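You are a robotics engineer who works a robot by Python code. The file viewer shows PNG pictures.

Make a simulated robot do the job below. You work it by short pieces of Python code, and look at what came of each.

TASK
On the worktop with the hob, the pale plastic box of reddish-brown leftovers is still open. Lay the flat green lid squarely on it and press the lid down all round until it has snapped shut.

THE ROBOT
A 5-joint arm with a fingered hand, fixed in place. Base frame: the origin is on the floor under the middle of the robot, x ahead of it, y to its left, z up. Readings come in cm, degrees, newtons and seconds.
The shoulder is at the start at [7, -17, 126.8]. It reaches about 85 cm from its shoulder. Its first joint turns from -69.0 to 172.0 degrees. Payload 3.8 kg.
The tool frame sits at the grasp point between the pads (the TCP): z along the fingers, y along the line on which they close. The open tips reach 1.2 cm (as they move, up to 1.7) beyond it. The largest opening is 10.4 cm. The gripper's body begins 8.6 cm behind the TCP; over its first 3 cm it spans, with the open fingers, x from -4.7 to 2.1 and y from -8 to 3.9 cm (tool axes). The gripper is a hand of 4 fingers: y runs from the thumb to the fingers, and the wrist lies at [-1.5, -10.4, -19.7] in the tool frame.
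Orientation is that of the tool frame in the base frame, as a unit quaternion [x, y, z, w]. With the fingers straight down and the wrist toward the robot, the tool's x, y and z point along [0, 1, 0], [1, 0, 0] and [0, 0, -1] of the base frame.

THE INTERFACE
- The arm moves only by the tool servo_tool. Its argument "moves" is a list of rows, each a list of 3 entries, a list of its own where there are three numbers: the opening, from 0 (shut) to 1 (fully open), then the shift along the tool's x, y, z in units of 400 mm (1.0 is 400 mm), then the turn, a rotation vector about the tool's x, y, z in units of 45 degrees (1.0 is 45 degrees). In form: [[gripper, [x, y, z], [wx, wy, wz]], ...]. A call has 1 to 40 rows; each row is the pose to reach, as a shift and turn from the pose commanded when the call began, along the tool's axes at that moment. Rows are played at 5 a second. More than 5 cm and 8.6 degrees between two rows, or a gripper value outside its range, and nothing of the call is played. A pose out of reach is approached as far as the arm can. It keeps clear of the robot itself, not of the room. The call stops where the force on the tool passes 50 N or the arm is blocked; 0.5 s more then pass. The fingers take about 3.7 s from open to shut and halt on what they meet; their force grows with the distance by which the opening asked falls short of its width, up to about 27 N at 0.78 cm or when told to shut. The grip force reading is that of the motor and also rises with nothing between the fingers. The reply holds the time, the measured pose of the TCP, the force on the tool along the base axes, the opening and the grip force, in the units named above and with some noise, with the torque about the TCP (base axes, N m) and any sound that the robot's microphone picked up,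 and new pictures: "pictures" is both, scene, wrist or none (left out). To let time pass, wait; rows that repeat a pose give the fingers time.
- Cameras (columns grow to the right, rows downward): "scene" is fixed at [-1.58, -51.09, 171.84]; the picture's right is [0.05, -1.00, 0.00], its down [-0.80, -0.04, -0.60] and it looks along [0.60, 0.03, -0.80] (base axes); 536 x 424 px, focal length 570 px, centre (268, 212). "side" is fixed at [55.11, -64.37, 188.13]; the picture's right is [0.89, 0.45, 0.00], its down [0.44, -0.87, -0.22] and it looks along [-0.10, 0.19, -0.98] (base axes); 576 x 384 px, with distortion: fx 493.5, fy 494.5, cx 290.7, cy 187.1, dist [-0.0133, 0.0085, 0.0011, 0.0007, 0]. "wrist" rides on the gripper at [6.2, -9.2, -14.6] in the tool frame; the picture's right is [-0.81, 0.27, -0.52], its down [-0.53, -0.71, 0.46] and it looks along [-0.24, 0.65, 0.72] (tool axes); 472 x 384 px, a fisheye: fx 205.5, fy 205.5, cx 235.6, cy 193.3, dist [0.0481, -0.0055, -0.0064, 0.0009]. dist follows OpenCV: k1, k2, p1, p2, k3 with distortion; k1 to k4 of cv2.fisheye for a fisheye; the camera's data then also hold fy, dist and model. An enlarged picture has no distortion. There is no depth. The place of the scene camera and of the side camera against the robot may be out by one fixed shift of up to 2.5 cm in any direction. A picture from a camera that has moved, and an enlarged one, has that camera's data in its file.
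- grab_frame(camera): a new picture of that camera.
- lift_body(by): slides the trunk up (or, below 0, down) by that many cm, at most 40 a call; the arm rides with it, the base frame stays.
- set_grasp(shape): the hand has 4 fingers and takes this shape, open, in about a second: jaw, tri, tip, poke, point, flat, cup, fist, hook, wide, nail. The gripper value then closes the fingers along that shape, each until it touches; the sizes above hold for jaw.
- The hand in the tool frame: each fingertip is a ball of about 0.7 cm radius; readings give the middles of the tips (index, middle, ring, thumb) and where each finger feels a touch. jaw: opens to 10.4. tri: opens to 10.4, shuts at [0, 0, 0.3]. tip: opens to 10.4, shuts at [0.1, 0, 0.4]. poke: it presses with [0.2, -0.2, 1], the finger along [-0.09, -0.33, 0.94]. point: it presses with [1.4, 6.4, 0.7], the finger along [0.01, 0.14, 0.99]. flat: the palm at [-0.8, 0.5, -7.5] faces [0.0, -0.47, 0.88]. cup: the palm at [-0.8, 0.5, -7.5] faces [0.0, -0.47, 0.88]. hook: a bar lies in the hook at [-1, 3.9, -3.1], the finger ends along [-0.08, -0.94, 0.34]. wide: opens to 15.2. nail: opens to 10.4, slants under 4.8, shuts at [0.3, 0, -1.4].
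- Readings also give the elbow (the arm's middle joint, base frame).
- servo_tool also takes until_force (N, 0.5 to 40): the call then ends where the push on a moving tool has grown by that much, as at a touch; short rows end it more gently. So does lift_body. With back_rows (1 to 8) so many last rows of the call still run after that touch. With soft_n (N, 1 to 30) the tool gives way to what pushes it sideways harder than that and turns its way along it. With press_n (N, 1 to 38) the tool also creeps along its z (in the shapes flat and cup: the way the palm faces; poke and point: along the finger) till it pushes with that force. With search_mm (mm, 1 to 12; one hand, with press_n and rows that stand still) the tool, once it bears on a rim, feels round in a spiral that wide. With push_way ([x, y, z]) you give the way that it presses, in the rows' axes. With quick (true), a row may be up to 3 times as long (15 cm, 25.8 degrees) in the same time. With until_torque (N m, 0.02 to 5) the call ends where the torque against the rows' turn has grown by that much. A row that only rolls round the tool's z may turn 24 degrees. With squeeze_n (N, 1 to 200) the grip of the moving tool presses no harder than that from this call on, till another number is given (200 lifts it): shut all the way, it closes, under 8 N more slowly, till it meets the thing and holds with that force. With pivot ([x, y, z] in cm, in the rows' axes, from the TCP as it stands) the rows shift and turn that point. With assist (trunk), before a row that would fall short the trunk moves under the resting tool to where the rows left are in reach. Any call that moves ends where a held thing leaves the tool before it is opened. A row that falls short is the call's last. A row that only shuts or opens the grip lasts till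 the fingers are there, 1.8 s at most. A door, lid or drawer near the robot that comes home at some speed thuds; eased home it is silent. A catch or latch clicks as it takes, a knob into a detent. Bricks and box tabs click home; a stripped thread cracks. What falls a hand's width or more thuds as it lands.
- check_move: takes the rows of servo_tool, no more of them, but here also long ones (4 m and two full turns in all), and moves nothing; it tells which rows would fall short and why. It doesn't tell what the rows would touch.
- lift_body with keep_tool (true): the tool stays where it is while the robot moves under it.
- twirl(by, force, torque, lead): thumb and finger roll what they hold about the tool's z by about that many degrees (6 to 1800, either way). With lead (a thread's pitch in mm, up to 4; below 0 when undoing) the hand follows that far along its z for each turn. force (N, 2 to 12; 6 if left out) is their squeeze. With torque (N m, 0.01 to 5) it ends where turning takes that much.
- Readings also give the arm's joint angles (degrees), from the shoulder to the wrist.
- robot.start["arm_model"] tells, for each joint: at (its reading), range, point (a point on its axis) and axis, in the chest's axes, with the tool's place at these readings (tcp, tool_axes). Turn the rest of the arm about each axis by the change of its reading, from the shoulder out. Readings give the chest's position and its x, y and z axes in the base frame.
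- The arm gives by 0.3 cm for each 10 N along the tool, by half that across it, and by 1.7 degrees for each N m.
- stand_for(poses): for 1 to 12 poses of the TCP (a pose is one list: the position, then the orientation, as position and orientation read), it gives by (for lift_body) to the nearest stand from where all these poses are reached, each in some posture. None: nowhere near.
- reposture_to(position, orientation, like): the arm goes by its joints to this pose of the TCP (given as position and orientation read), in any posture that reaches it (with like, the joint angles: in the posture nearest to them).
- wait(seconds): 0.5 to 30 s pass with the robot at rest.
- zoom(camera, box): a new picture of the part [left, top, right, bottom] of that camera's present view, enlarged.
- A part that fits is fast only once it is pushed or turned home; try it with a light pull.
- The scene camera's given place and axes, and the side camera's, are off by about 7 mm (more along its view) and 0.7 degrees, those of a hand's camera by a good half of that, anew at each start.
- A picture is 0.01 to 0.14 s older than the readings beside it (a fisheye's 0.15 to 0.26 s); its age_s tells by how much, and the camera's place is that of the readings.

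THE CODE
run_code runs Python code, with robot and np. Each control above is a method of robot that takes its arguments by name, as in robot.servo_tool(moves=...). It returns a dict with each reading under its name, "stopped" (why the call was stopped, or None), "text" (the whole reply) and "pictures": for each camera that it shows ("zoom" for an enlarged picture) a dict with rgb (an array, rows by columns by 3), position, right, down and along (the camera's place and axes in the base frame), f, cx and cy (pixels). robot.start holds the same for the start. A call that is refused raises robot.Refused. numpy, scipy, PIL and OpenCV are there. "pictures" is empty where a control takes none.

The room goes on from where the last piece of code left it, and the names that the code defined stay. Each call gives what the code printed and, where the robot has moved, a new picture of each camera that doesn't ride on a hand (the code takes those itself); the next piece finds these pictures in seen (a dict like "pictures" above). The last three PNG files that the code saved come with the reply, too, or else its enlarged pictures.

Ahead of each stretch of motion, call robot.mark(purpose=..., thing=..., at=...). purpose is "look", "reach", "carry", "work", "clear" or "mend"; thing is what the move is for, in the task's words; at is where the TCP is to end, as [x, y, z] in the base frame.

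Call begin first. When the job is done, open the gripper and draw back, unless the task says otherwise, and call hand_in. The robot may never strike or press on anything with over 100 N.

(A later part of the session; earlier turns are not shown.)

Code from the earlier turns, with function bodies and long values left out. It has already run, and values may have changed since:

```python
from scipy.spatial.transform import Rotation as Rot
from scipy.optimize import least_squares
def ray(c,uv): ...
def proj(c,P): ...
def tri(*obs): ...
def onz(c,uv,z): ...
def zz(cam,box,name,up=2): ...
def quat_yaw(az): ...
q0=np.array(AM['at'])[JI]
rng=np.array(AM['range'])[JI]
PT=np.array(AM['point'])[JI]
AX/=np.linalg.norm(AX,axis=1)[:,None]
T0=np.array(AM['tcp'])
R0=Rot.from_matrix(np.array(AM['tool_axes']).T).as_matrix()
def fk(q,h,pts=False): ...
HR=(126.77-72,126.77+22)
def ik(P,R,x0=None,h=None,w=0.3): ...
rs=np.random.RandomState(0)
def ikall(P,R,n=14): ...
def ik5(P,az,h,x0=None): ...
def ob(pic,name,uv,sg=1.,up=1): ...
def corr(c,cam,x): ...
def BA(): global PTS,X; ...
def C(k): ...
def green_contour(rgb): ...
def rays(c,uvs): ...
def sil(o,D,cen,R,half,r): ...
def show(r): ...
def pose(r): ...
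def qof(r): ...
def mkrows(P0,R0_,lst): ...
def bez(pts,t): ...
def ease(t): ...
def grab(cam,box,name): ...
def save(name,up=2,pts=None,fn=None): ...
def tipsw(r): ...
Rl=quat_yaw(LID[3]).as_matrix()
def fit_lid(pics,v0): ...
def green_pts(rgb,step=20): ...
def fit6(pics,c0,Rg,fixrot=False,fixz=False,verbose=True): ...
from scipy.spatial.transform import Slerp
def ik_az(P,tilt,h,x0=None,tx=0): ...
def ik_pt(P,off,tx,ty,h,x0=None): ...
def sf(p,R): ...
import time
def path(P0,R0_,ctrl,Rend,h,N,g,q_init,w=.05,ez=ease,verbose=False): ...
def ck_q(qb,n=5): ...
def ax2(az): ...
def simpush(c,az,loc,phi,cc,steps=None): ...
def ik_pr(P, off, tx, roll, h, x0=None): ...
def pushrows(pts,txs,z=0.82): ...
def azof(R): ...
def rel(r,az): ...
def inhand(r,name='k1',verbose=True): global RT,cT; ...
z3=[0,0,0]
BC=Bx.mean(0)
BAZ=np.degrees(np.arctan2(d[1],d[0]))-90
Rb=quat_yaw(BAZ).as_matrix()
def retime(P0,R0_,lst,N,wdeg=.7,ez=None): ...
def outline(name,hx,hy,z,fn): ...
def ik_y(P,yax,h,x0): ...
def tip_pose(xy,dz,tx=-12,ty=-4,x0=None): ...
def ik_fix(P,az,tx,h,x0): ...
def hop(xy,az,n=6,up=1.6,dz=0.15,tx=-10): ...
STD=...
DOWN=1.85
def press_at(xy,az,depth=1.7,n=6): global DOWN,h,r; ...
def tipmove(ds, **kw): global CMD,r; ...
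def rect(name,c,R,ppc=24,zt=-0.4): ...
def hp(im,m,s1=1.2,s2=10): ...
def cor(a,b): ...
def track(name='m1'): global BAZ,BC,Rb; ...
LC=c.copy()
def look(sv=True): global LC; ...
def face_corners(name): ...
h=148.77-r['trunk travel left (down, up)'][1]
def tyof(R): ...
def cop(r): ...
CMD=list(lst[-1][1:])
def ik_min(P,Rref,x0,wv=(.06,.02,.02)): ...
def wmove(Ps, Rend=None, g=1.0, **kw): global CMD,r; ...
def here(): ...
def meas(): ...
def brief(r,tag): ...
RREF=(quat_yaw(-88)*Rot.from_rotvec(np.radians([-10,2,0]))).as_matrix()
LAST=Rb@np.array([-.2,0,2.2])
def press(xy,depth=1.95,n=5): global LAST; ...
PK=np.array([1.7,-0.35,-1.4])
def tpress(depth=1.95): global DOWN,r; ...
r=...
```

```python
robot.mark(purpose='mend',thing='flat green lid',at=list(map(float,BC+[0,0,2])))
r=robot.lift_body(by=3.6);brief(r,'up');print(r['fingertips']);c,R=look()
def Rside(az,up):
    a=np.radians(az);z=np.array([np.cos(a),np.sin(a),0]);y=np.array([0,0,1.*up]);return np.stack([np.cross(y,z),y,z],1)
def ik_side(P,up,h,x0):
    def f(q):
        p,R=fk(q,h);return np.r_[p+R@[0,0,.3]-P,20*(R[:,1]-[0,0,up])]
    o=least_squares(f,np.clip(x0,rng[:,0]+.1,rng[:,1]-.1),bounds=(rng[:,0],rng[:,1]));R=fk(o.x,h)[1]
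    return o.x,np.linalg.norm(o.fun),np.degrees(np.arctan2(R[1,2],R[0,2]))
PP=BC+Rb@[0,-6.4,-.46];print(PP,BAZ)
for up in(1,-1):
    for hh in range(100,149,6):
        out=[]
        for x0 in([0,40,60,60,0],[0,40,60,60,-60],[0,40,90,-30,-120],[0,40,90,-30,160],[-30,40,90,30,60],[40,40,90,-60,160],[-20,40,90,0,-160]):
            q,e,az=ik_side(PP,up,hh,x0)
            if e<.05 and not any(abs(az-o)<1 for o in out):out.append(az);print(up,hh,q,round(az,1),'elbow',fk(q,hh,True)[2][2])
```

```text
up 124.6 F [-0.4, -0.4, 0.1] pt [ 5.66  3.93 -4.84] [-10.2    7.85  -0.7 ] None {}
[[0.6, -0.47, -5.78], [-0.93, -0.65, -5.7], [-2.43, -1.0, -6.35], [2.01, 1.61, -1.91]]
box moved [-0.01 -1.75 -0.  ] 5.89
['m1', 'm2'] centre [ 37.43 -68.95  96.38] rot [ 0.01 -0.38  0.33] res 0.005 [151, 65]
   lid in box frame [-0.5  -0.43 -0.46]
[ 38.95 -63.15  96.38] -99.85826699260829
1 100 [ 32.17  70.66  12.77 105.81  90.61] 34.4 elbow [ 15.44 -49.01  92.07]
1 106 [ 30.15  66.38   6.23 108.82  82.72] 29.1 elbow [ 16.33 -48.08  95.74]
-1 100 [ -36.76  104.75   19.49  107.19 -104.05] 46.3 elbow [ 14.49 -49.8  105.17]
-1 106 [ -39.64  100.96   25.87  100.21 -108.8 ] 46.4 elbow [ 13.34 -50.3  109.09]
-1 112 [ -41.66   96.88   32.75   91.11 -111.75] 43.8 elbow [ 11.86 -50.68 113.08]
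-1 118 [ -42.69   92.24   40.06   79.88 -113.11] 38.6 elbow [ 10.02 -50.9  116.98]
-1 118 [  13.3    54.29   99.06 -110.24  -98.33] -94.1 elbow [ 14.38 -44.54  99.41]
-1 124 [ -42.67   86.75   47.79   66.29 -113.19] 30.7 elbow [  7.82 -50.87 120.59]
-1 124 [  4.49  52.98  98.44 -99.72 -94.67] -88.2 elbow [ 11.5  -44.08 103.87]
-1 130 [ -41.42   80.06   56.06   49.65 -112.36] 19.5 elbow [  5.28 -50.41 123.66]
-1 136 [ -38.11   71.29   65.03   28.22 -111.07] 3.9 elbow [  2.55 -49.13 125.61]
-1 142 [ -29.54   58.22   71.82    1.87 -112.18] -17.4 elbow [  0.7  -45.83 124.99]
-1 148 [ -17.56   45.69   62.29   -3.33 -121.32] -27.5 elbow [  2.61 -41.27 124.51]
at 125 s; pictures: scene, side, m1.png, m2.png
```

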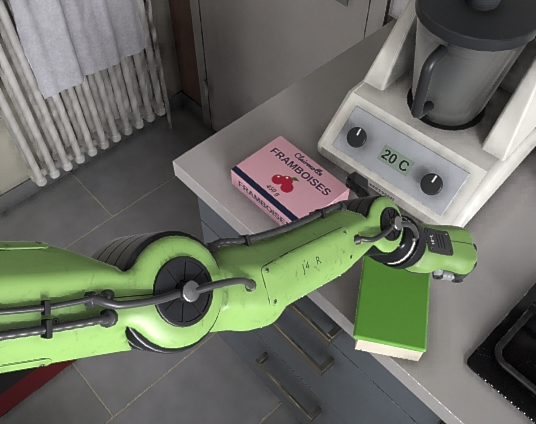

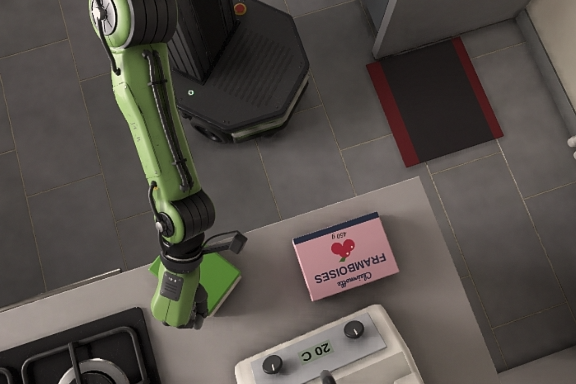

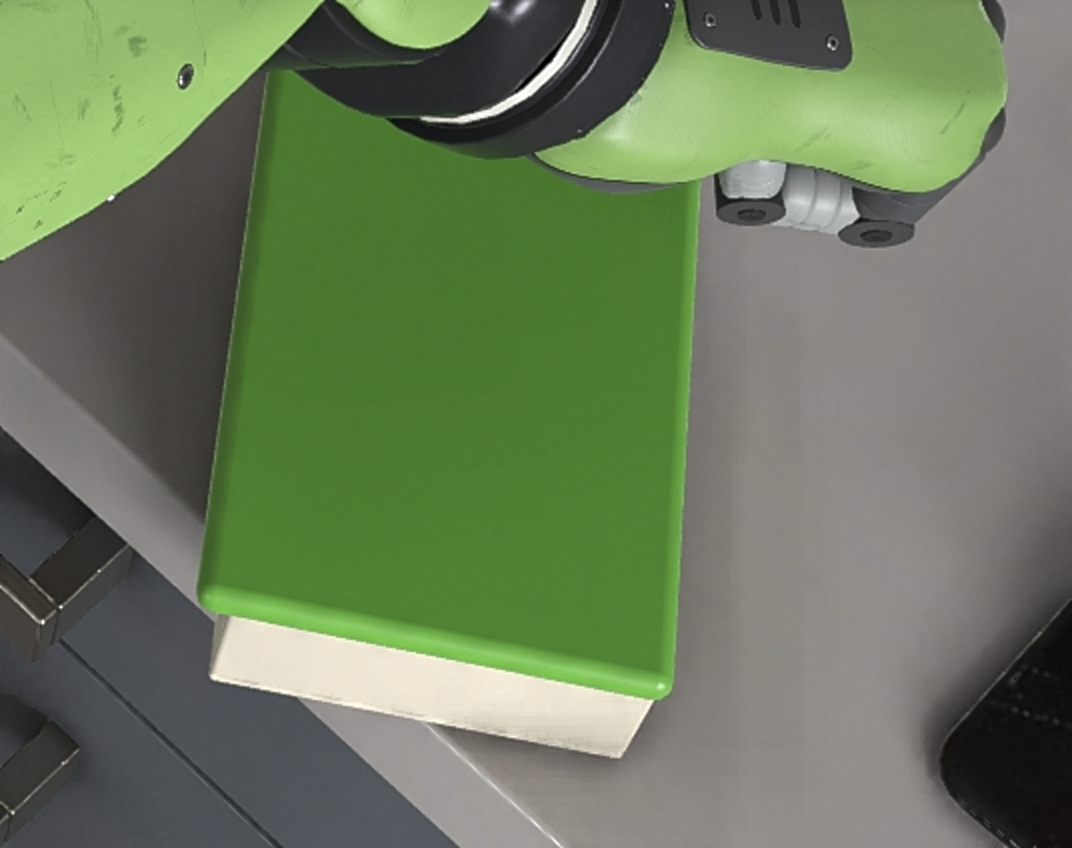

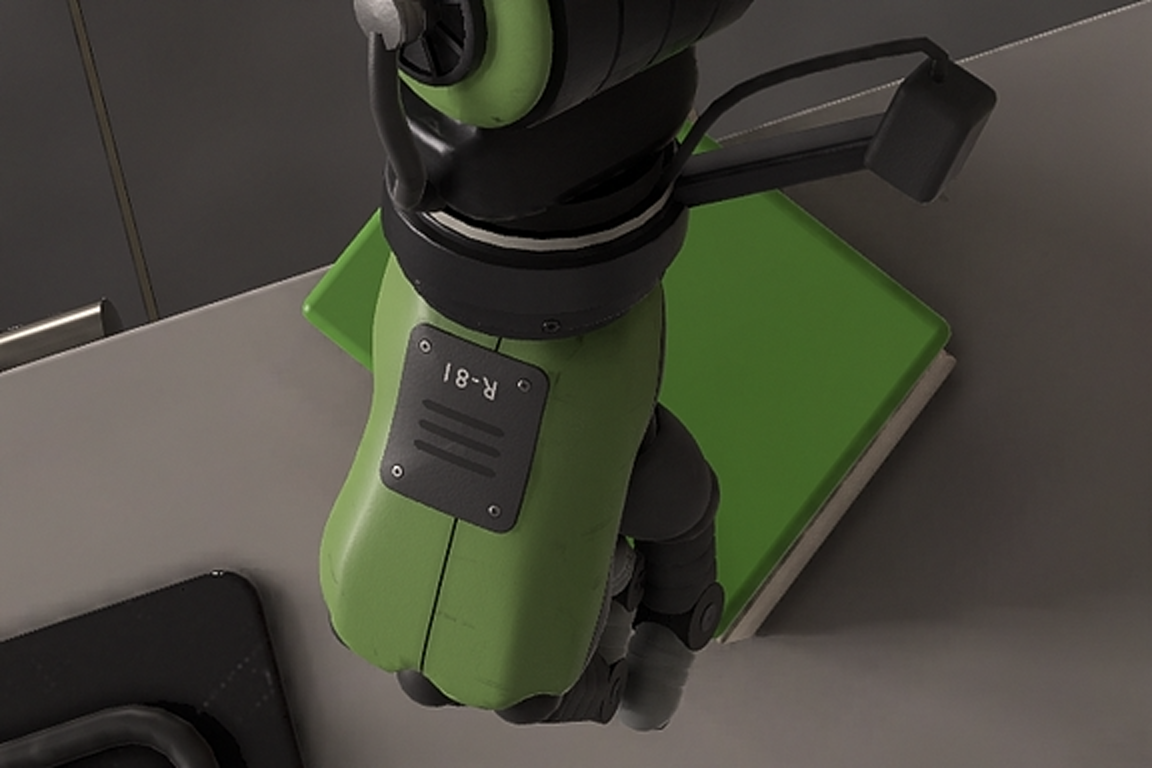

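```python
def rod(a,t):
    K=np.array([[0,-a[2],a[1]],[a[2],0,-a[0]],[-a[1],a[0],0]]);return np.eye(3)+np.sin(t)*K+(1-np.cos(t))*K@K
def fk(q,h,pts=False):
    R=np.eye(3);t=np.zeros(3);ps=[];o=np.array([-0.05,-0.03,h])
    for i in range(5):
        ps.append(R@PT[i]+t+o);Ri=rod(AX[i],np.radians(q[i]-q0[i]));t=t+R@(PT[i]-Ri@PT[i]);R=R@Ri
    P=R@T0+t+o
    return (P,R@R0,np.array(ps)) if pts else (P,R@R0)
def ik6(P,R,n=12):
    out=[];lo=np.r_[rng[:,0],HR[0]];hi=np.r_[rng[:,1],HR[1]];lo[2]=10
    def f(x):
        p,r_=fk(x[:5],x[5]);return np.r_[p-P,12*(r_-R).ravel()]
    for i in range(n):
        x0=rs.uniform([-50,10,20,-100,-160,70],[80,90,130,100,160,145])
        o=least_squares(f,x0,bounds=(lo,hi),max_nfev=60)
        if o.cost<.02 and not any(np.abs(o.x-a).max()<2 for a in out):out.append(o.x)
    return out
t0=time.time()
PP=BC+Rb@[-7,-5,-.46];print(PP)
for up in(1,-1):
    for az in range(-110,31,20):
        for x in ik6(PP,Rside(az,up)):
            ps=fk(x[:5],x[5],True)[2];print(up,az,x,'elbow',ps[2],'wrist',ps[3])
print(time.time()-t0)
```

```text
[ 31.81 -63.33  96.38]
1 -110 [   3.    129.34   93.2  -107.16   75.23   61.91] elbow [  8.77 -43.23  83.57] wrist [ 37.15 -44.29  85.93]
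1 -90 [ 19.36 125.4   98.5  -87.    74.31  57.63] elbow [  3.21 -44.64  77.18] wrist [ 30.31 -43.62  85.93]
1 -70 [ 41.09 110.05 103.58 -66.62  62.42  57.61] elbow [  1.52 -48.86  68.34] wrist [ 23.66 -45.32  85.93]
1 30 [ 43.94  96.7   38.72  74.98 116.46  68.3 ] elbow [  6.33 -50.69  73.22] wrist [ 15.49 -74.49  85.93]
-1 -110 [   4.51   52.38   92.27 -110.92  -81.37  126.13] elbow [ 11.53 -43.86 105.71] wrist [ 39.96 -45.32 106.83]
-1 -90 [-12.7   53.68  97.74 -90.14 -79.8  132.84] elbow [  5.41 -44.33 112.59] wrist [ 33.31 -43.62 106.83]
-1 -70 [-31.68  63.84 103.05 -69.79 -73.02 134.65] elbow [  1.6  -47.44 120.37] wrist [ 26.48 -44.29 106.83]
-1 -10 [ -31.51   53.63   57.98   22.11 -120.73  146.13] elbow [ -1.05 -44.31 127.43] wrist [ 12.65 -58.44 106.83]
-1 10 [ -40.84   66.99   55.39   43.28 -119.31  138.43] elbow [  0.5  -48.22 126.47] wrist [ 12.13 -65.28 106.83]
-1 30 [ -45.87   79.05   45.46   68.54 -121.13  129.35] elbow [  4.37 -50.3  122.75] wrist [ 13.99 -71.9  106.83]
6.041297912597656
at 125 s; pictures: none, as the robot has not moved
```

```python
def ik_tilt(P,az,up,h,seeds):
    out=[];lo=rng[:,0].copy();lo[2]=12;a=np.radians(az);side=np.array([-np.sin(a),np.cos(a),0]);fw=np.array([np.cos(a),np.sin(a),0])
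    def f(q):
        p,R=fk(q,h);return np.r_[3*(p-P),5*(R[:,1]-[0,0,up]),40*(R[:,2]@side),20*min(0,R[:,2]@fw-.3)]
    for x0 in seeds:
        o=least_squares(f,np.clip(x0,lo+.1,rng[:,1]-.1),bounds=(lo,rng[:,1]),max_nfev=50);out.append((o.cost,o.x))
    c,q=min(out,key=lambda o:o[0]);p,R=fk(q,h)
    return q,np.linalg.norm(p-P),np.degrees(Rot.from_matrix(Rside(az,up).T@R).as_rotvec())
S1=[[0,40,60,60,30],[-20,50,90,20,40],[30,60,100,-20,40]];S2=[[0,50,100,-90,-90],[-20,50,60,0,-120],[10,50,90,-60,-130]]
for up,S in((1,S1),(-1,S2)):
    for az in(-100,-80,-60,-40,-20,0):
        line=f'{up} {az}: '
        for hh in range(70,149,11):
            q,e,rv=ik_tilt(PP,az,up,hh,S);line+=f' | {hh}: {rv[0]:.0f},{rv[2]:.0f}'+('*' if e>.3 else '')
        print(line)
```

```text
1 -100:  | 70: 11,2 | 81: 28,-11 | 92: 37,-25* | 103: -8,-151* | 114: -19,-121 | 125: 43,-27 | 136: 64,-17 | 147: 71,-37
1 -80:  | 70: 18,3 | 81: 39,11* | 92: -15,160* | 103: -10,158* | 114: -6,-156 | 125: 24,-116* | 136: 38,-107 | 147: 68,-46
1 -60:  | 70: 27,22 | 81: 39,32* | 92: 51,-64* | 103: 54,-79* | 114: 32,-107* | 125: 36,28 | 136: 62,12 | 147: 67,-46
1 -40:  | 70: 43,30 | 81: -82,-54* | 92: -79,-80* | 103: -79,-93* | 114: 43,-96* | 125: 44,-96* | 136: 56,40 | 147: 55,-48
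1 -20:  | 70: 43,47* | 81: -72,-68* | 92: 47,-56* | 103: -60,-108* | 114: 50,-87* | 125: 53,-81 | 136: 55,-56 | 147: 43,-22
1 0:  | 70: 31,-35 | 81: 39,-52 | 92: 49,-46* | 103: 63,-48* | 114: 57,-72* | 125: 16,-43 | 136: 34,-14 | 147: 47,13
-1 -100:  | 70: 48,24 | 81: 31,22 | 92: 35,20* | 103: 35,17* | 114: 16,4 | 125: 4,-1 | 136: -5,1 | 147: -13,1
-1 -80:  | 70: 23,23 | 81: 35,-10* | 92: 38,-8* | 103: 39,-11* | 114: 24,-13 | 125: 11,-2 | 136: -2,0 | 147: -11,1
-1 -60:  | 70: 31,-22 | 81: 26,-38* | 92: 35,-32* | 103: 38,-34* | 114: 33,-32 | 125: 15,-15 | 136: -3,-1 | 147: -10,0
-1 -40:  | 70: 17,120* | 81: 52,82* | 92: 69,53* | 103: -76,70* | 114: 25,-65 | 125: 5,-54 | 136: -10,-23 | 147: -9,0
-1 -20:  | 70: 42,97* | 81: 54,74* | 92: -57,100* | 103: -64,86* | 114: -74,57* | 125: -68,60* | 136: -50,47 | 147: -6,2
-1 0:  | 70: 8,52 | 81: -14,93* | 92: -37,115* | 103: -50,102* | 114: 34,54* | 125: 38,36 | 136: 11,24 | 147: 4,-15
at 125 s; pictures: none, as the robot has not moved
```

```python
PC=np.mean([PTS[f'p{i}'] for i in range(4)],0);PC[2]=95.1
for hh in(131,140):
  for tx in(-30,-40,-50):
    for ty in(-10,0,10):
        line=f'{hh} {tx} {ty}'
        for y,zz_ in[(-3.5,7.5),(-7.3,0.5)]:
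            v,e,ps=ik_pt(PC+Rl@[0,y,-zz_],np.zeros(3),tx,ty,hh,[0,35,90,-40,50,-40]);line+=f' | {v.round(0)} {e:.1f} wz {ps[3][2]:.0f}'
        print(line)
PP=BC+Rb@[-2.5,-6.3,-.46]
for az in(-100,-90,-80):print(az,ik6(PP,Rside(az,-1),20))
```

```text
131 -30 -10 | [ 12.  46.  97. -56.  39. -29.] 0.0 wz 114 | [ -1.  46.  97. -39.  41. -18.] 0.0 wz 107
131 -30 0 | [ 11.  46.  97. -57.  50. -37.] 0.0 wz 114 | [ -1.  47.  96. -40.  52. -26.] 0.0 wz 107
131 -30 10 | [  9.  48.  97. -55.  62. -43.] 0.0 wz 114 | [ -2.  48.  96. -37.  64. -31.] 0.0 wz 107
131 -40 -10 | [  0.  55.  94. -26.  47. -13.] 0.0 wz 111 | [-7. 52. 88. -7. 44. -2.] 0.0 wz 104
131 -40 0 | [  0.  55.  94. -27.  57. -19.] 0.0 wz 111 | [-7. 52. 87. -7. 54. -8.] 0.0 wz 104
131 -40 10 | [ -1.  56.  92. -23.  68. -23.] 0.0 wz 111 | [ -7.  52.  86.  -5.  63. -13.] 0.0 wz 104
131 -50 -10 | [-2. 57. 80.  9. 48.  4.] 0.0 wz 107 | [-5. 50. 75. 19. 41.  8.] 0.0 wz 100
131 -50 0 | [-2. 57. 80.  8. 57. -2.] 0.0 wz 107 | [-5. 50. 75. 18. 50.  2.] 0.0 wz 100
131 -50 10 | [-1. 57. 78. 10. 65. -6.] 0.0 wz 107 | [-4. 50. 73. 20. 58. -3.] 0.0 wz 100
140 -30 -10 | [  7.  42.  85. -34.  35. -21.] 0.0 wz 114 | [  0.  38.  80. -19.  32. -13.] 0.0 wz 107
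140 -30 0 | [  7.  42.  84. -35.  46. -28.] 0.0 wz 114 | [  0.  39.  79. -20.  43. -20.] 0.0 wz 107
140 -30 10 | [  6.  43.  84. -33.  58. -34.] 0.0 wz 114 | [ -0.  39.  78. -17.  54. -26.] 0.0 wz 107
140 -40 -10 | [ 2. 45. 79. -9. 37. -9.] 0.0 wz 111 | [-1. 39. 71.  4. 31. -4.] 0.0 wz 104
140 -40 0 | [  2.  45.  78. -10.  47. -15.] 0.0 wz 111 | [ -1.  40.  71.   4.  41. -10.] 0.0 wz 104
140 -40 10 | [  2.  45.  77.  -7.  56. -20.] 0.0 wz 111 | [ -1.  40.  69.   6.  50. -15.] 0.0 wz 104
140 -50 -10 | [ 3. 44. 67. 15. 35. -1.] 0.0 wz 107 | [ 2. 38. 59. 26. 29.  1.] 0.0 wz 100
140 -50 0 | [ 3. 44. 67. 15. 44. -6.] 0.0 wz 107 | [ 2. 38. 58. 26. 38. -4.] 0.0 wz 100
140 -50 10 | [  4.  44.  65.  17.  53. -11.] 0.0 wz 107 | [ 3. 38. 56. 27. 46. -9.] 0.0 wz 100
-100 [array([  10.54,   54.25,   98.1 , -112.37,  -92.58,  119.96])]
-90 [array([ -1.17,  53.01,  98.44, -97.75, -89.08, 127.14])]
-80 [array([-10.17,  54.17,  99.33, -85.28, -87.75, 130.97])]
at 125 s; pictures: none, as the robot has not moved
```

```python
r=robot.set_grasp(shape='poke');PK=np.array([0.26,0.02,0.32]);h=148.77-r['trunk travel left (down, up)'][1]
off=(LC-BC)@Rb
robot.mark(purpose='mend',thing='flat green lid',at=list(map(float,BC+Rb@[-1.4,-3,-2])))
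lst=hop(off[:2],-90,6,up=1.2,dz=0.45);rows=mkrows(*pose(r),lst)
print(robot.check_move(moves=rows)['text'])
r=robot.servo_tool(moves=rows);CMD=list(lst[-1][1:]);brief(r,'hop');print(r['fingertips'],r.get('touch'))
d=meas()[2]-(BC[2]+1.62)
a=here();wmove([a-[0,0,d*.6],a-[0,0,d],a-[0,0,d],a-[0,0,d]]);brief(r,'touch');print(r.get('touch'))
a=here();D=Rb@[-.45,-1.3,0]
wmove([a+D*t for t in(.25,.6,1,1)]);brief(r,'drag');print(r.get('touch'))
LC=LC+D;c,R=look()
```

```text
every row is in reach
fingertips at the last pose, as now bent (base frame): [[37.3, -70.1, 97.7], [36.3, -67.8, 102.1], [34.7, -67.2, 102.9], [40.9, -72.1, 101.9]]
hop 128.7 F [-0.2, 0.6, -0.2] pt [-0.39 -0.35 -1.7 ] [-9.87  0.21 -0.02] None {}
[[0.28, 0.01, 0.42], [-0.88, -0.34, -4.61], [-2.54, -0.65, -5.45], [0.63, -0.31, -4.07]] None
touch 129.6 F [-0.3, 0.0, 0.2] pt [-0.39 -0.31 -1.69] [-9.87  0.32 -0.03] None {'mean force': [0.3, -0.1, -0.25]}
None
drag 130.8 F [0.4, 0.7, -0.5] pt [-0.85 -1.75 -1.81] [-9.76  0.32 -0.03] None {}
None
box moved [-0.02 -1.76  0.  ] 5.9
['m1', 'm2'] centre [ 37.45 -68.96  96.38] rot [ 0.   -0.01  0.29] res 0.01 [140, 108]
   lid in box frame [-0.48 -0.42 -0.46]
at 131 s; pictures: scene, side, m1.png, m2.png
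```

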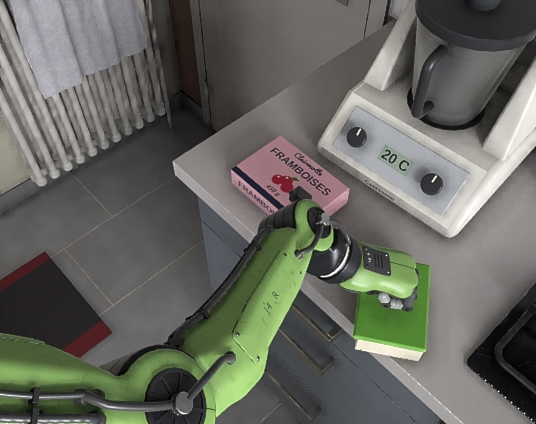

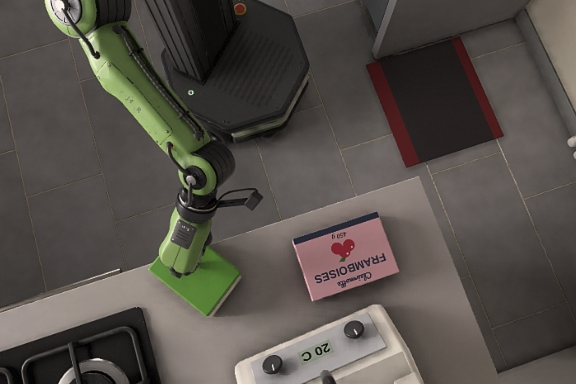

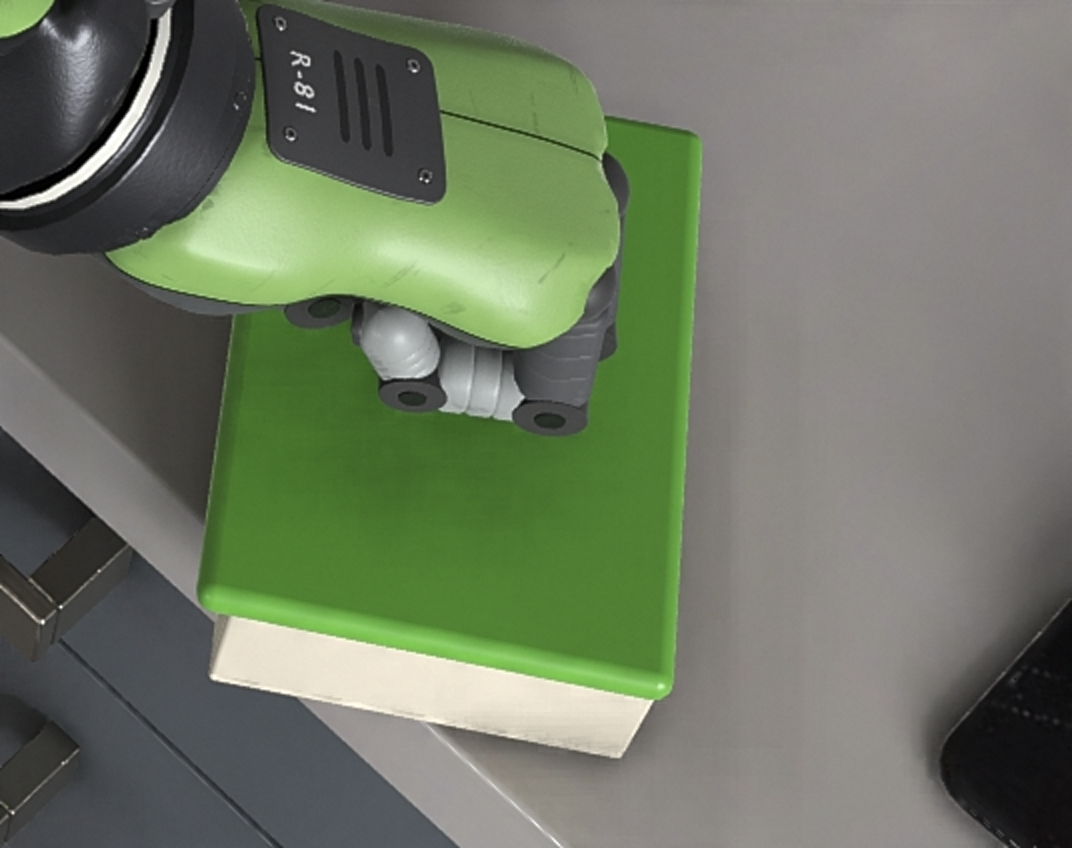

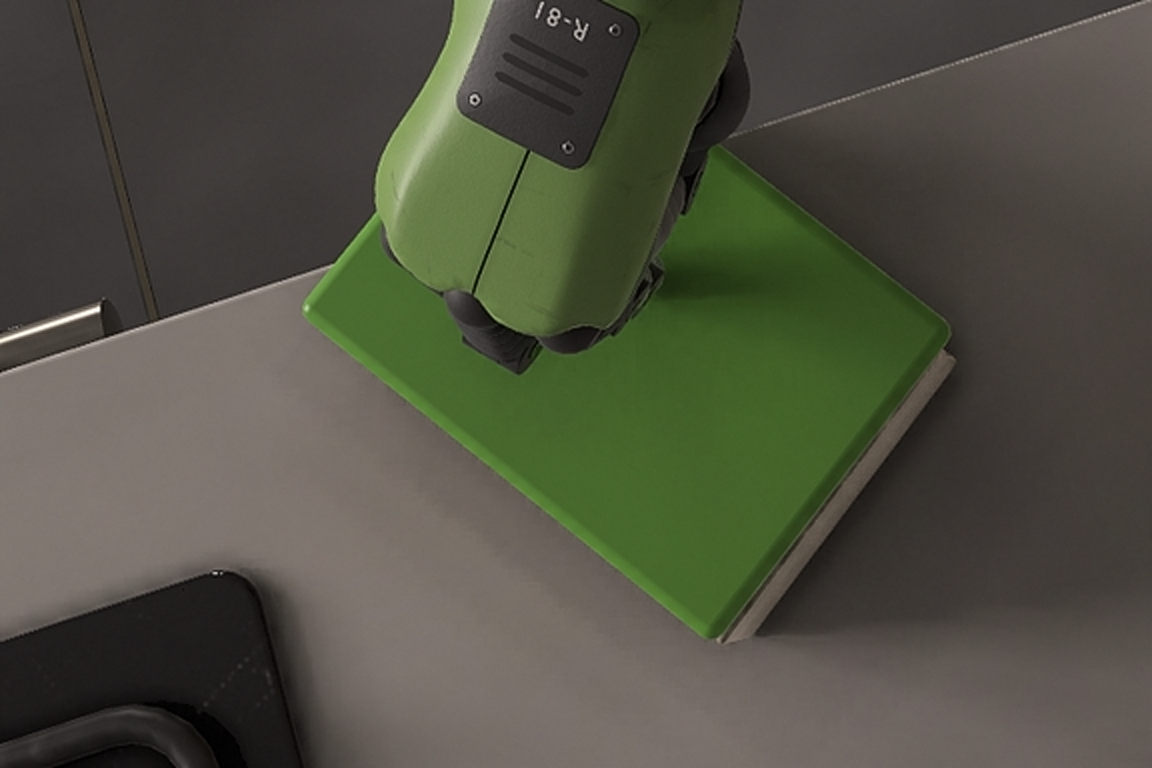

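```python
a=here();wmove([a-[0,0,.27]]*3);brief(r,'touch');print(r.get('touch'))
if r.get('touch'):
    a=here();D=Rb@[-.6,-2.4,0]
    wmove([a+D*t for t in(.1,.25,.45,.65,.85,1,1)]);brief(r,'drag');print(r.get('touch'))
    LC=LC+D;c,R=look()
```

```text
touch 131.5 F [-0.4, -0.4, 2.4] pt [-0.89 -1.81 -1.67] [-9.87  0.9  -0.08] None {'mean force': [0.11, -0.38, 2.71]}
[[0.54, 0.39, 1.07], None, None, None]
drag 133.4 F [1.2, -1.0, 3.6] pt [-1.46 -4.24 -1.6 ] [-9.41  1.2  -0.1 ] None {}
[[0.49, 0.57, 1.09], None, None, None]
box moved [-0.02 -1.76  0.  ] 5.9
['m1', 'm2'] centre [ 37.21 -66.49  96.38] rot [-0.    0.    0.04] res 0.009 [143, 107]
   lid in box frame [-1.14 -2.81 -0.46]
at 133 s; pictures: scene, side, m1.png, m2.png
```

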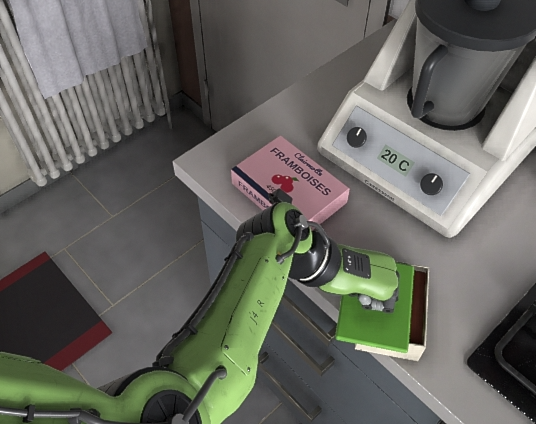

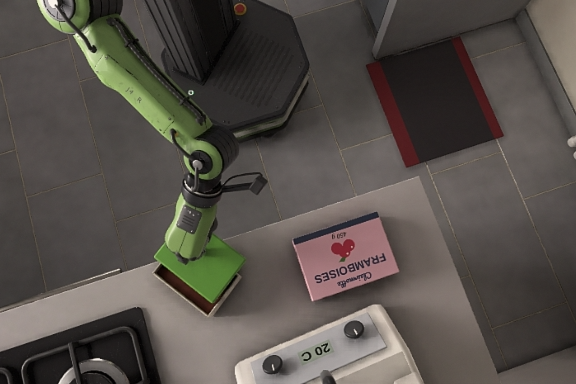

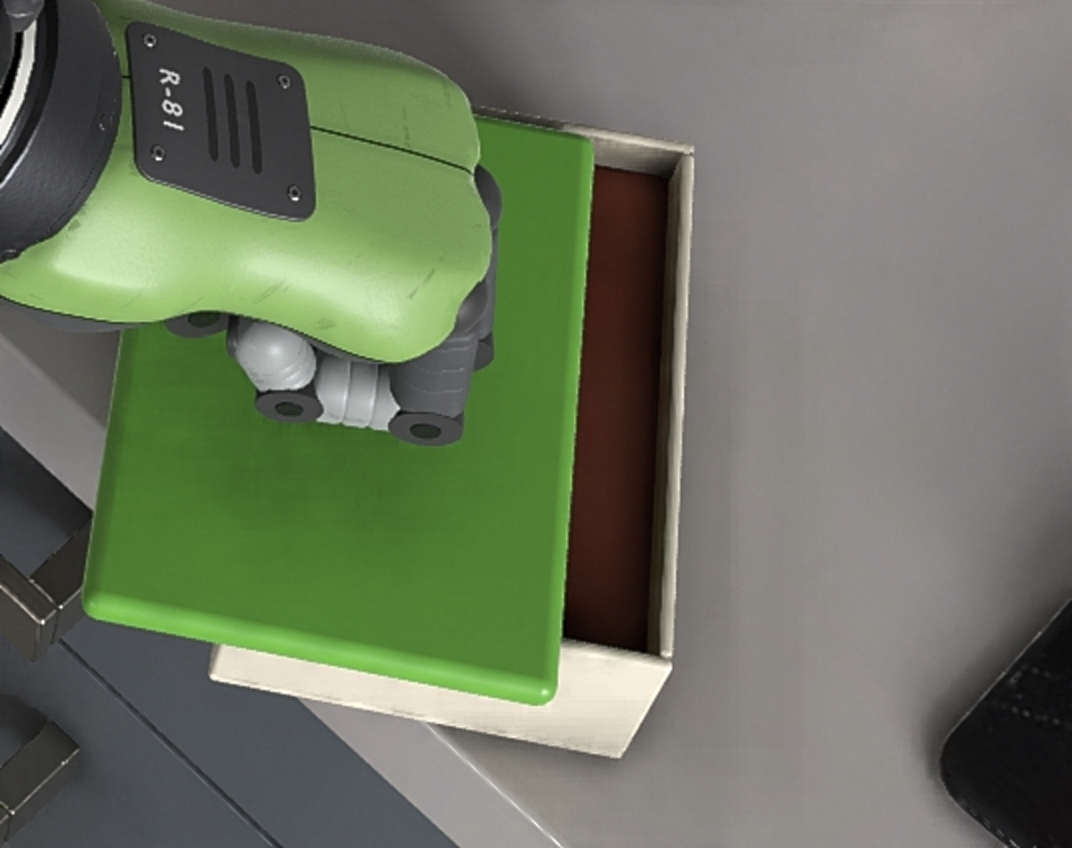

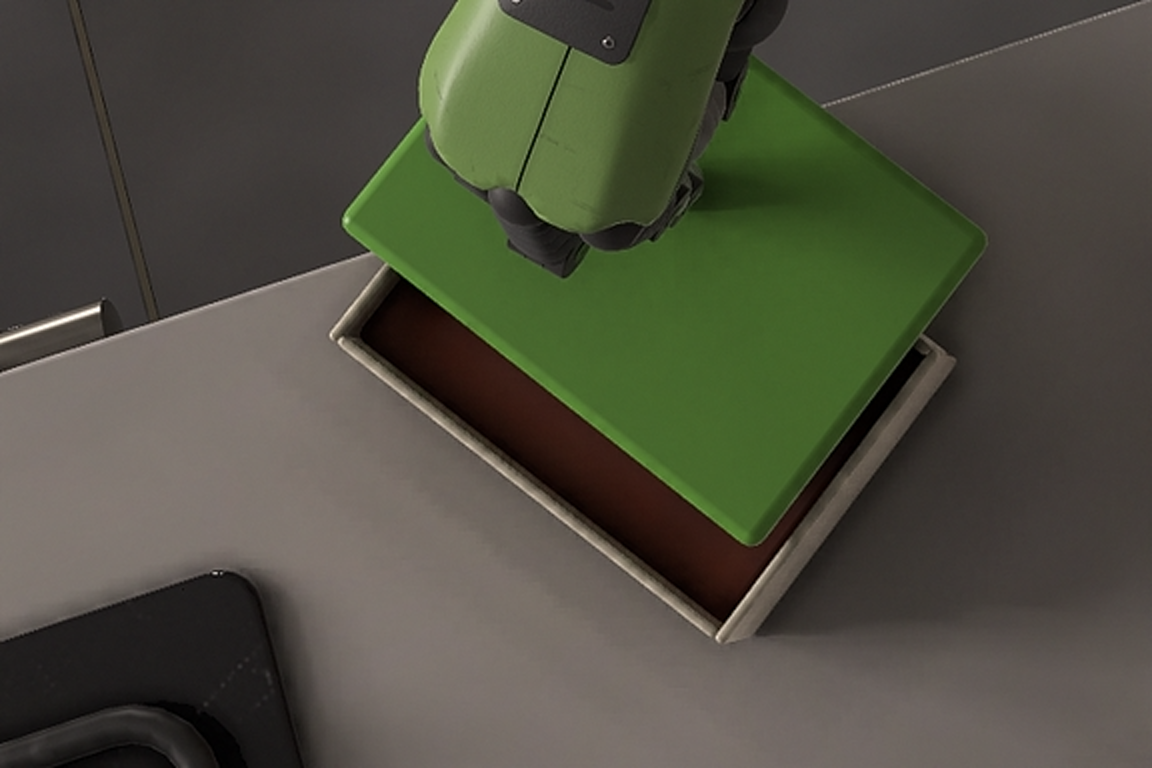

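```python
PP=BC+Rb@[-2.0,-6.3,0];PP[2]=96.5
HP=136.
qp,e,rv=ik_tilt(PP,-98,-1,HP,S2);print(qp,e,rv)
PPre=PP+Rb@[-1,-5,0]
qpre,e,rv=ik_tilt(PPre,-98,-1,HP,[qp]);print(qpre,e,rv)
KEY=np.array([[0,0,1],[0,7,1],[0,-7,1],[-4.7,4,-4],[7.5,-10.5,-15],[-1.5,-10.4,-19.7]])
def vv(p):return (p[...,0]-p[...,1]-99.8)/1.414
q_now=ik_min(here(),CMD[1],qof(r)[0]);Pa,Ra=fk(q_now,h)
q1=ik_min(here()+[0,0,1.5],CMD[1],q_now);q2=ik_min(here()+[0,1,6],CMD[1],q1)
qs=[q1]+[bez([q1,q2+(q2-q1),(q2+qpre)/2+[0,0,8,0,0],qpre],t) for t in np.linspace(0,1,41)[1:]]
lst=[(1.0,*fk(q,h)) for q in qs]
l2=[(1.0,*fk((q_now+q1)/2,h))]+retime(*fk((q_now+q1)/2,h),lst,30)
for g,p,R in l2[::2]:
    K=KEY@R.T+p;print(p,'lowest',K[:,2].min().round(1),'v',vv(K).max().round(1))
rows=mkrows(Pa,Ra,l2);print(robot.check_move(moves=rows)['text'])
def maxstep(l):return max(np.degrees(Rot.from_matrix(a[2].T@b[2]).magnitude()) for a,b in zip(l,l[1:])),max(np.linalg.norm(a[1]-b[1]) for a,b in zip(l,l[1:]))
print(maxstep(l2))
```

```text
[  6.38  44.01  81.54 -90.64 -87.36] 0.01049052331538577 [-9.36  0.09  1.65]
[  4.52  41.05  90.47 -98.04 -85.57] 0.013344285512541916 [-12.11   0.14   1.73]
[ 36.78 -65.06  98.66] lowest 96.5 v 6.5
[ 36.85 -64.81 100.44] lowest 98.2 v 6.2
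[ 36.92 -63.55 102.93] lowest 100.7 v 5.7
[ 36.73 -61.92 104.55] lowest 102.7 v 5.0
[ 36.41 -60.6  105.49] lowest 104.3 v 4.4
[ 36.06 -59.6  106.14] lowest 104.9 v 3.7
[ 35.73 -58.88 106.69] lowest 104.7 v 3.0
[ 35.46 -58.38 107.18] lowest 104.3 v 2.2
[ 35.3  -58.08 107.64] lowest 103.9 v 1.6
[ 35.27 -57.92 108.06] lowest 103.4 v 1.4
[ 35.38 -57.87 108.44] lowest 103.0 v 1.0
[ 35.62 -57.86 108.74] lowest 102.7 v 0.3
[ 35.98 -57.88 108.94] lowest 102.3 v -0.5
[ 36.39 -57.87 109.02] lowest 102.1 v -1.5
[ 36.69 -57.83 109.  ] lowest 102.0 v -2.3
[ 36.82 -57.81 108.98] lowest 101.9 v -2.4
every row is in reach
fingertips at the last pose, as now bent (base frame): [[36.7, -58.0, 108.6], [38.4, -53.4, 110.2], [40.1, -53.0, 110.7], [36.8, -53.8, 109.9]]
(np.float64(7.027727403527362), np.float64(1.4470232110058088))
at 133 s; pictures: scene, side
```

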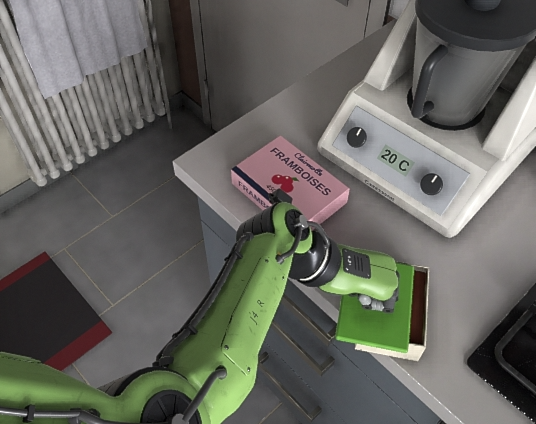

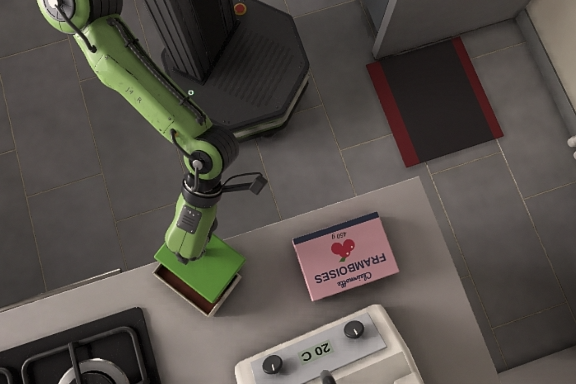

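```python
HP=133.
qp,e,rv=ik_tilt(PP,-97,-1,HP,[qp]);print(qp,e,rv)
qpre,e,rv=ik_tilt(PPre,-97,-1,HP,[qp]);print(qpre,e,rv)
qs=[q1]+[bez([q1,q2+(q2-q1),(q2+qpre)/2+[0,0,8,0,0],qpre],t) for t in np.linspace(0,1,41)[1:]]
lst=[(1.0,*fk(q,h)) for q in qs]
l2=[(1.0,*fk((q_now+q1)/2,h))]+retime(*fk((q_now+q1)/2,h),lst,30);print(maxstep(l2),l2[4][1])
ck=robot.check_move(moves=mkrows(Pa,Ra,l2))['text'];assert ck.startswith('every'),ck
robot.mark(purpose='mend',thing='flat green lid',at=list(map(float,PP)))
r=robot.servo_tool(moves=mkrows(Pa,Ra,l2[:5]));assert not r['stopped']
r=robot.set_grasp(shape='tri')
r=robot.servo_tool(moves=mkrows(*l2[4][1:],[(0.28,p,R) for g,p,R in l2[5:]]));show(r);assert not r['stopped']
r=robot.lift_body(by=float(HP-h));show(r);h=HP
print((tipsw(r)-BC)@Rb)
grab('scene',[290,240,440,380],'n1');grab('side',[135,190,265,325],'n2');grab('wrist',[130,110,340,340],'n3');save('n1');save('n2');save('n3')
```

```text
[  5.44  46.24  86.42 -94.37 -87.99] 0.008448069194855828 [-7.04  0.05  1.39]
[   4.16   43.14   95.07 -101.86  -86.43] 0.011853302652463326 [-10.01   0.1    1.66]
(np.float64(7.063414685039081), np.float64(1.4765255876178442)) [ 36.94 -63.56 103.05]
{'stopped': None, 'time_s': 141.4, 'position': [37.05, -57.89, 111.85], 'orientation': [0.054, 0.765, -0.641, -0.028], 'force': [-0.5, -0.5, 0.2], 'torque': [-0.01, 0.0, 0.01], 'opening': 2.73, 'gripper_force': 0.1, 'shape': 'tri', 'fingertips': [[0.88, 2.08, 0.38], [-0.99, 2.17, 0.4], [-2.49, -0.67, -5.69], [-0.06, -2.14, 0.22]], 'joint angles': [4.1, 43.1, 0.0, 94.9, 0.0, -101.5, -86.6], 'elbow': [11.86, -40.15, 123.85], "joints allow a turn about the tool's z of": [0.0, 0.0], 'trunk travel left (down, up)': [-93.7, 0.3], 'chest position': [0.06, -0.02, 148.45]}
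{'stopped': None, 'time_s': 143.7, 'position': [36.98, -57.9, 96.39], 'orientation': [0.055, 0.765, -0.641, -0.029], 'force': [1.2, -0.6, 0.0], 'torque': [-0.02, -0.02, 0.01], 'opening': 2.73, 'gripper_force': 0.0, 'shape': 'tri', 'fingertips': [[0.88, 2.08, 0.38], [-0.99, 2.17, 0.4], [-2.49, -0.67, -5.69], [-0.06, -2.14, 0.22]], 'joint angles': [4.2, 43.1, 0.0, 94.9, 0.0, -101.6, -86.7], 'elbow': [11.85, -40.17, 108.65], 'trunk travel left (down, up)': [-78.2, 15.8], 'chest position': [-0.08, -0.01, 133.02]}
[[ -3.66 -11.18   1.67]
 [ -1.79 -11.27   1.71]
 [ -0.67 -16.83  -2.2 ]
 [ -2.8  -10.64  -2.54]]
at 144 s; pictures: scene, side, n1.png, n2.png, n3.png
```

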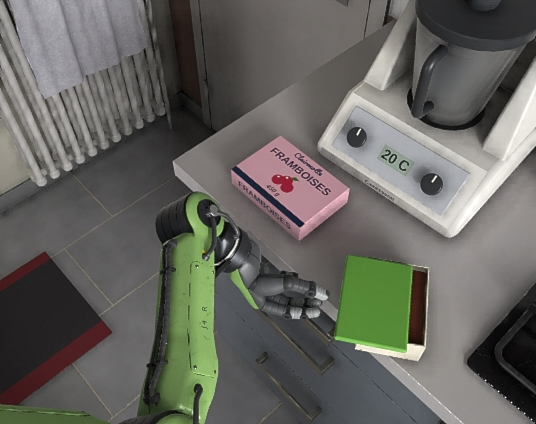

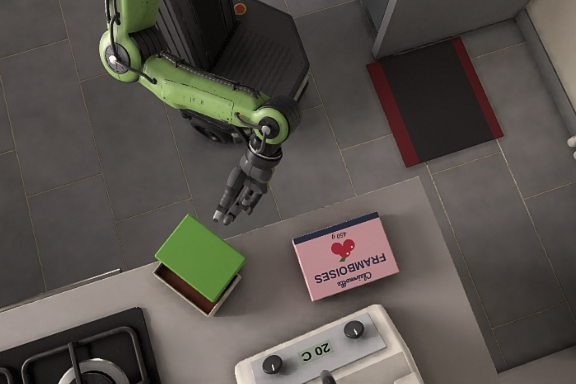

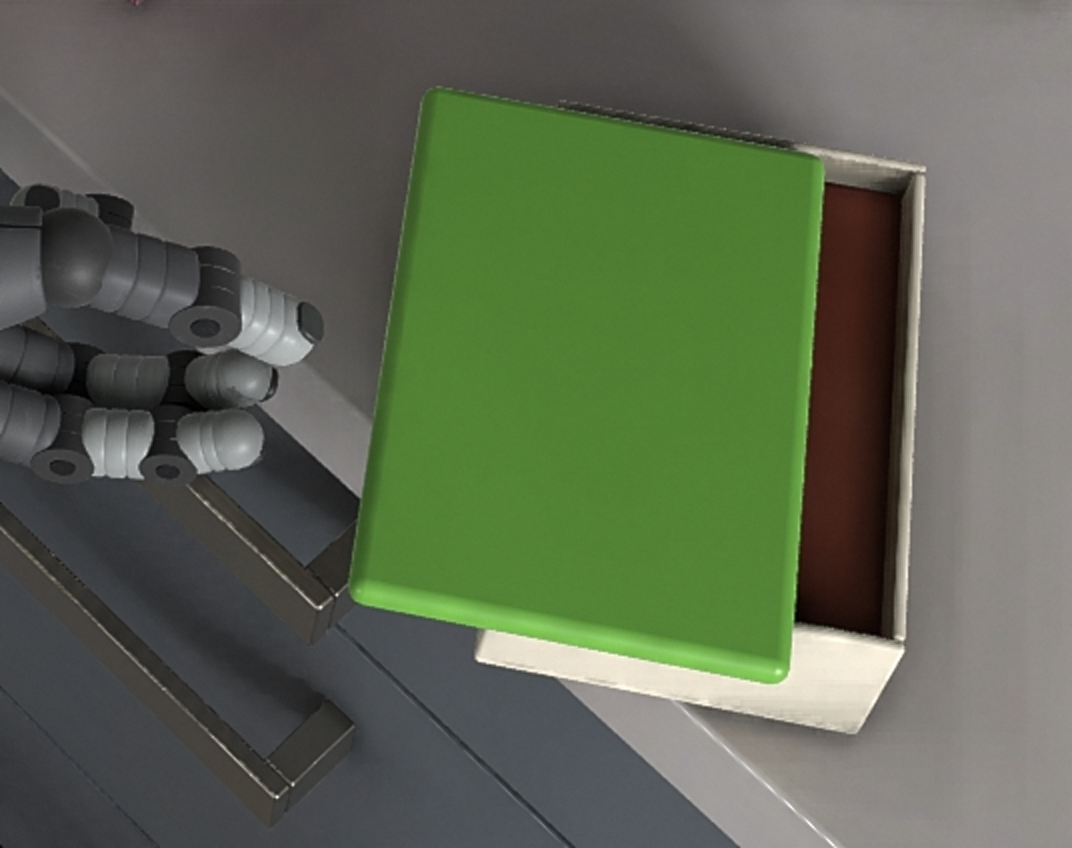

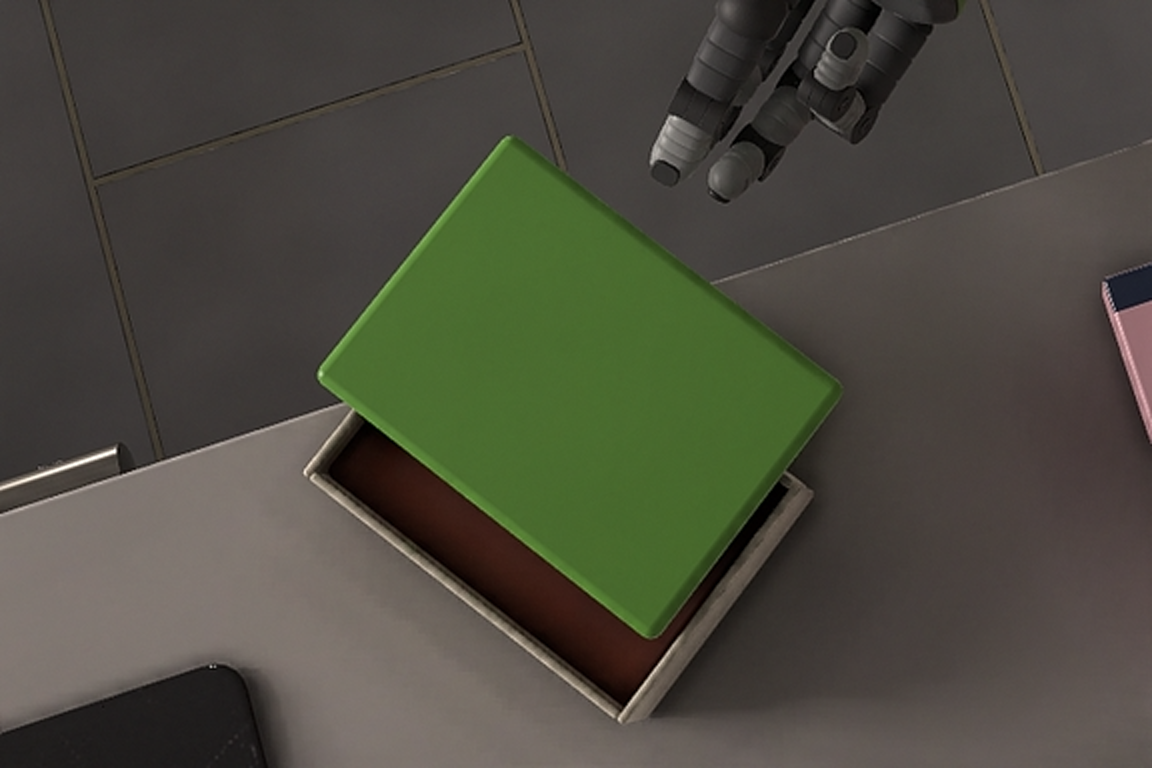

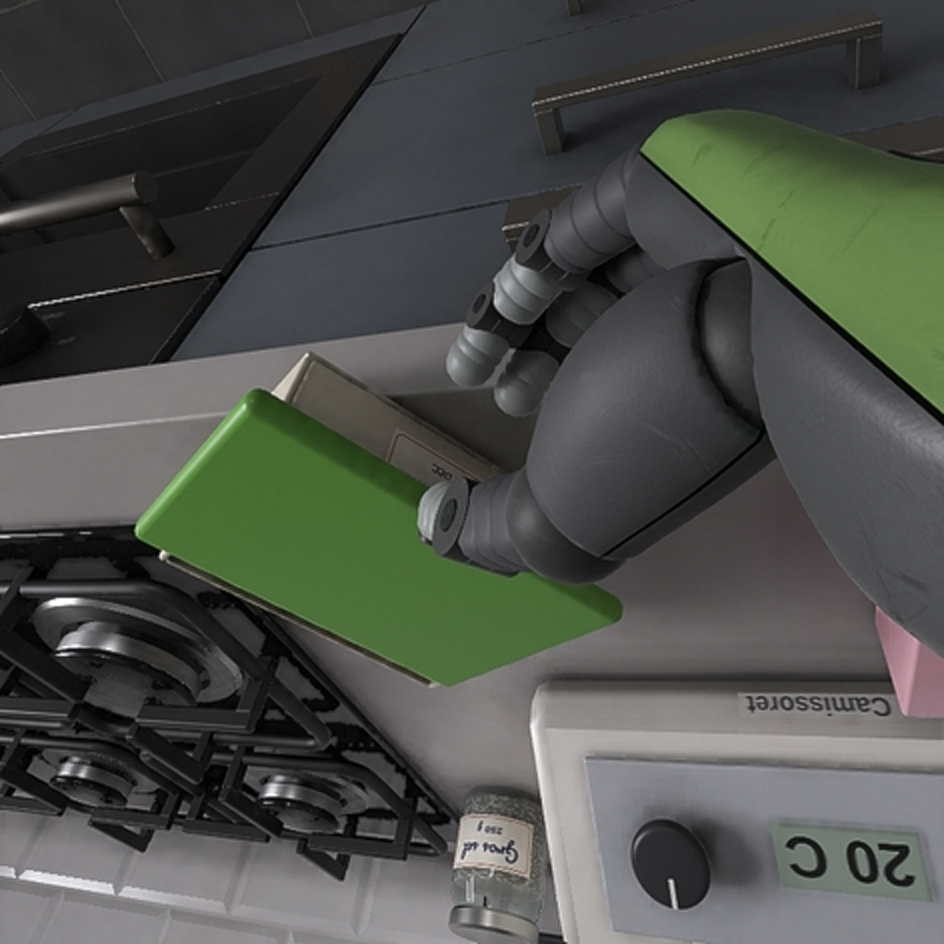

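```python
lst=[(0.28-0.04*t,*fk(qpre+(qp-qpre)*t,h)) for t in(.2,.45,.7,.9,1)]
r=robot.servo_tool(moves=mkrows(*fk(qpre,h),lst),until_force=4);show(r);print((tipsw(r)-BC)@Rb)
if not r['stopped']:
    r=robot.servo_tool(moves=[[0.0,z3,z3]]*3,squeeze_n=12);show(r);print((tipsw(r)-BC)@Rb)
grab('scene',[290,240,440,380],'n1');grab('side',[135,190,265,325],'n2');grab('wrist',[130,110,340,340],'n3');save('n1');save('n2');save('n3')
c,R=fit6(['n1','n2'],LC,Rb);P_,R_=pose(r);cT=R_.T@(c-P_);RT=R_.T@R;print(cT,RT)
```

```text
{'stopped': None, 'time_s': 146.2, 'position': [37.05, -63.04, 96.42], 'orientation': [0.055, 0.747, -0.662, -0.031], 'force': [-0.2, 0.2, -0.1], 'torque': [0.0, 0.01, -0.04], 'opening': 2.54, 'gripper_force': 0.1, 'shape': 'tri', 'fingertips': [[0.8, 2.0, 0.32], [-0.91, 2.12, 0.42], [-2.49, -0.67, -5.69], [-0.01, -2.1, 0.34]], 'joint angles': [5.4, 46.2, 0.0, 86.3, 0.0, -94.2, -87.9], 'elbow': [12.18, -41.6, 110.13], "joints allow a turn about the tool's z of": [0.0, 0.0], 'trunk travel left (down, up)': [-78.2, 15.8], 'chest position': [-0.06, -0.04, 133.02]}
[[ -2.63  -6.07   1.55]
 [ -0.91  -6.07   1.63]
 [  0.29 -11.86  -1.92]
 [ -1.9   -5.59  -2.54]]
{'stopped': None, 'time_s': 148.1, 'position': [37.06, -63.02, 96.42], 'orientation': [0.056, 0.748, -0.661, -0.032], 'force': [0.2, 0.1, 0.4], 'mean force': [-0.12, 0.1, -0.24], 'torque': [0.0, 0.0, 0.03], 'opening': 0.23, 'gripper_force': 12.0, 'shape': 'tri', 'fingertips': [[0.79, 0.83, 0.43], [-0.82, 0.77, 0.54], [-2.47, -0.73, -6.06], [0.02, -1.06, 0.26]], 'touch': [[0.82, 0.23, 0.35], [-0.74, 0.28, 0.45], None, [0.08, -0.57, 0.41]], 'joint angles': [5.4, 46.2, 0.0, 86.3, 0.0, -94.2, -87.9], 'elbow': [12.18, -41.6, 110.13], "joints allow a turn about the tool's z of": [0.0, 0.0], 'trunk travel left (down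, up)': [-78.2, 15.8], 'chest position': [-0.05, -0.04, 133.02]}
[[ -2.63  -5.84   0.4 ]
 [ -1.02  -5.8    0.31]
 [  0.28 -12.23  -2.04]
 [ -1.91  -5.81  -1.52]]
['n1', 'n2'] centre [ 37.12 -66.35  96.5 ] rot [0.17 0.55 1.28] res 0.016 [172, 113]
[-0.48 -0.48  3.26] [[-1.    0.07  0.02]
 [ 0.01 -0.12  0.99]
 [ 0.07  0.99  0.12]]
at 148 s; pictures: scene, side, n1.png, n2.png, n3.png
```

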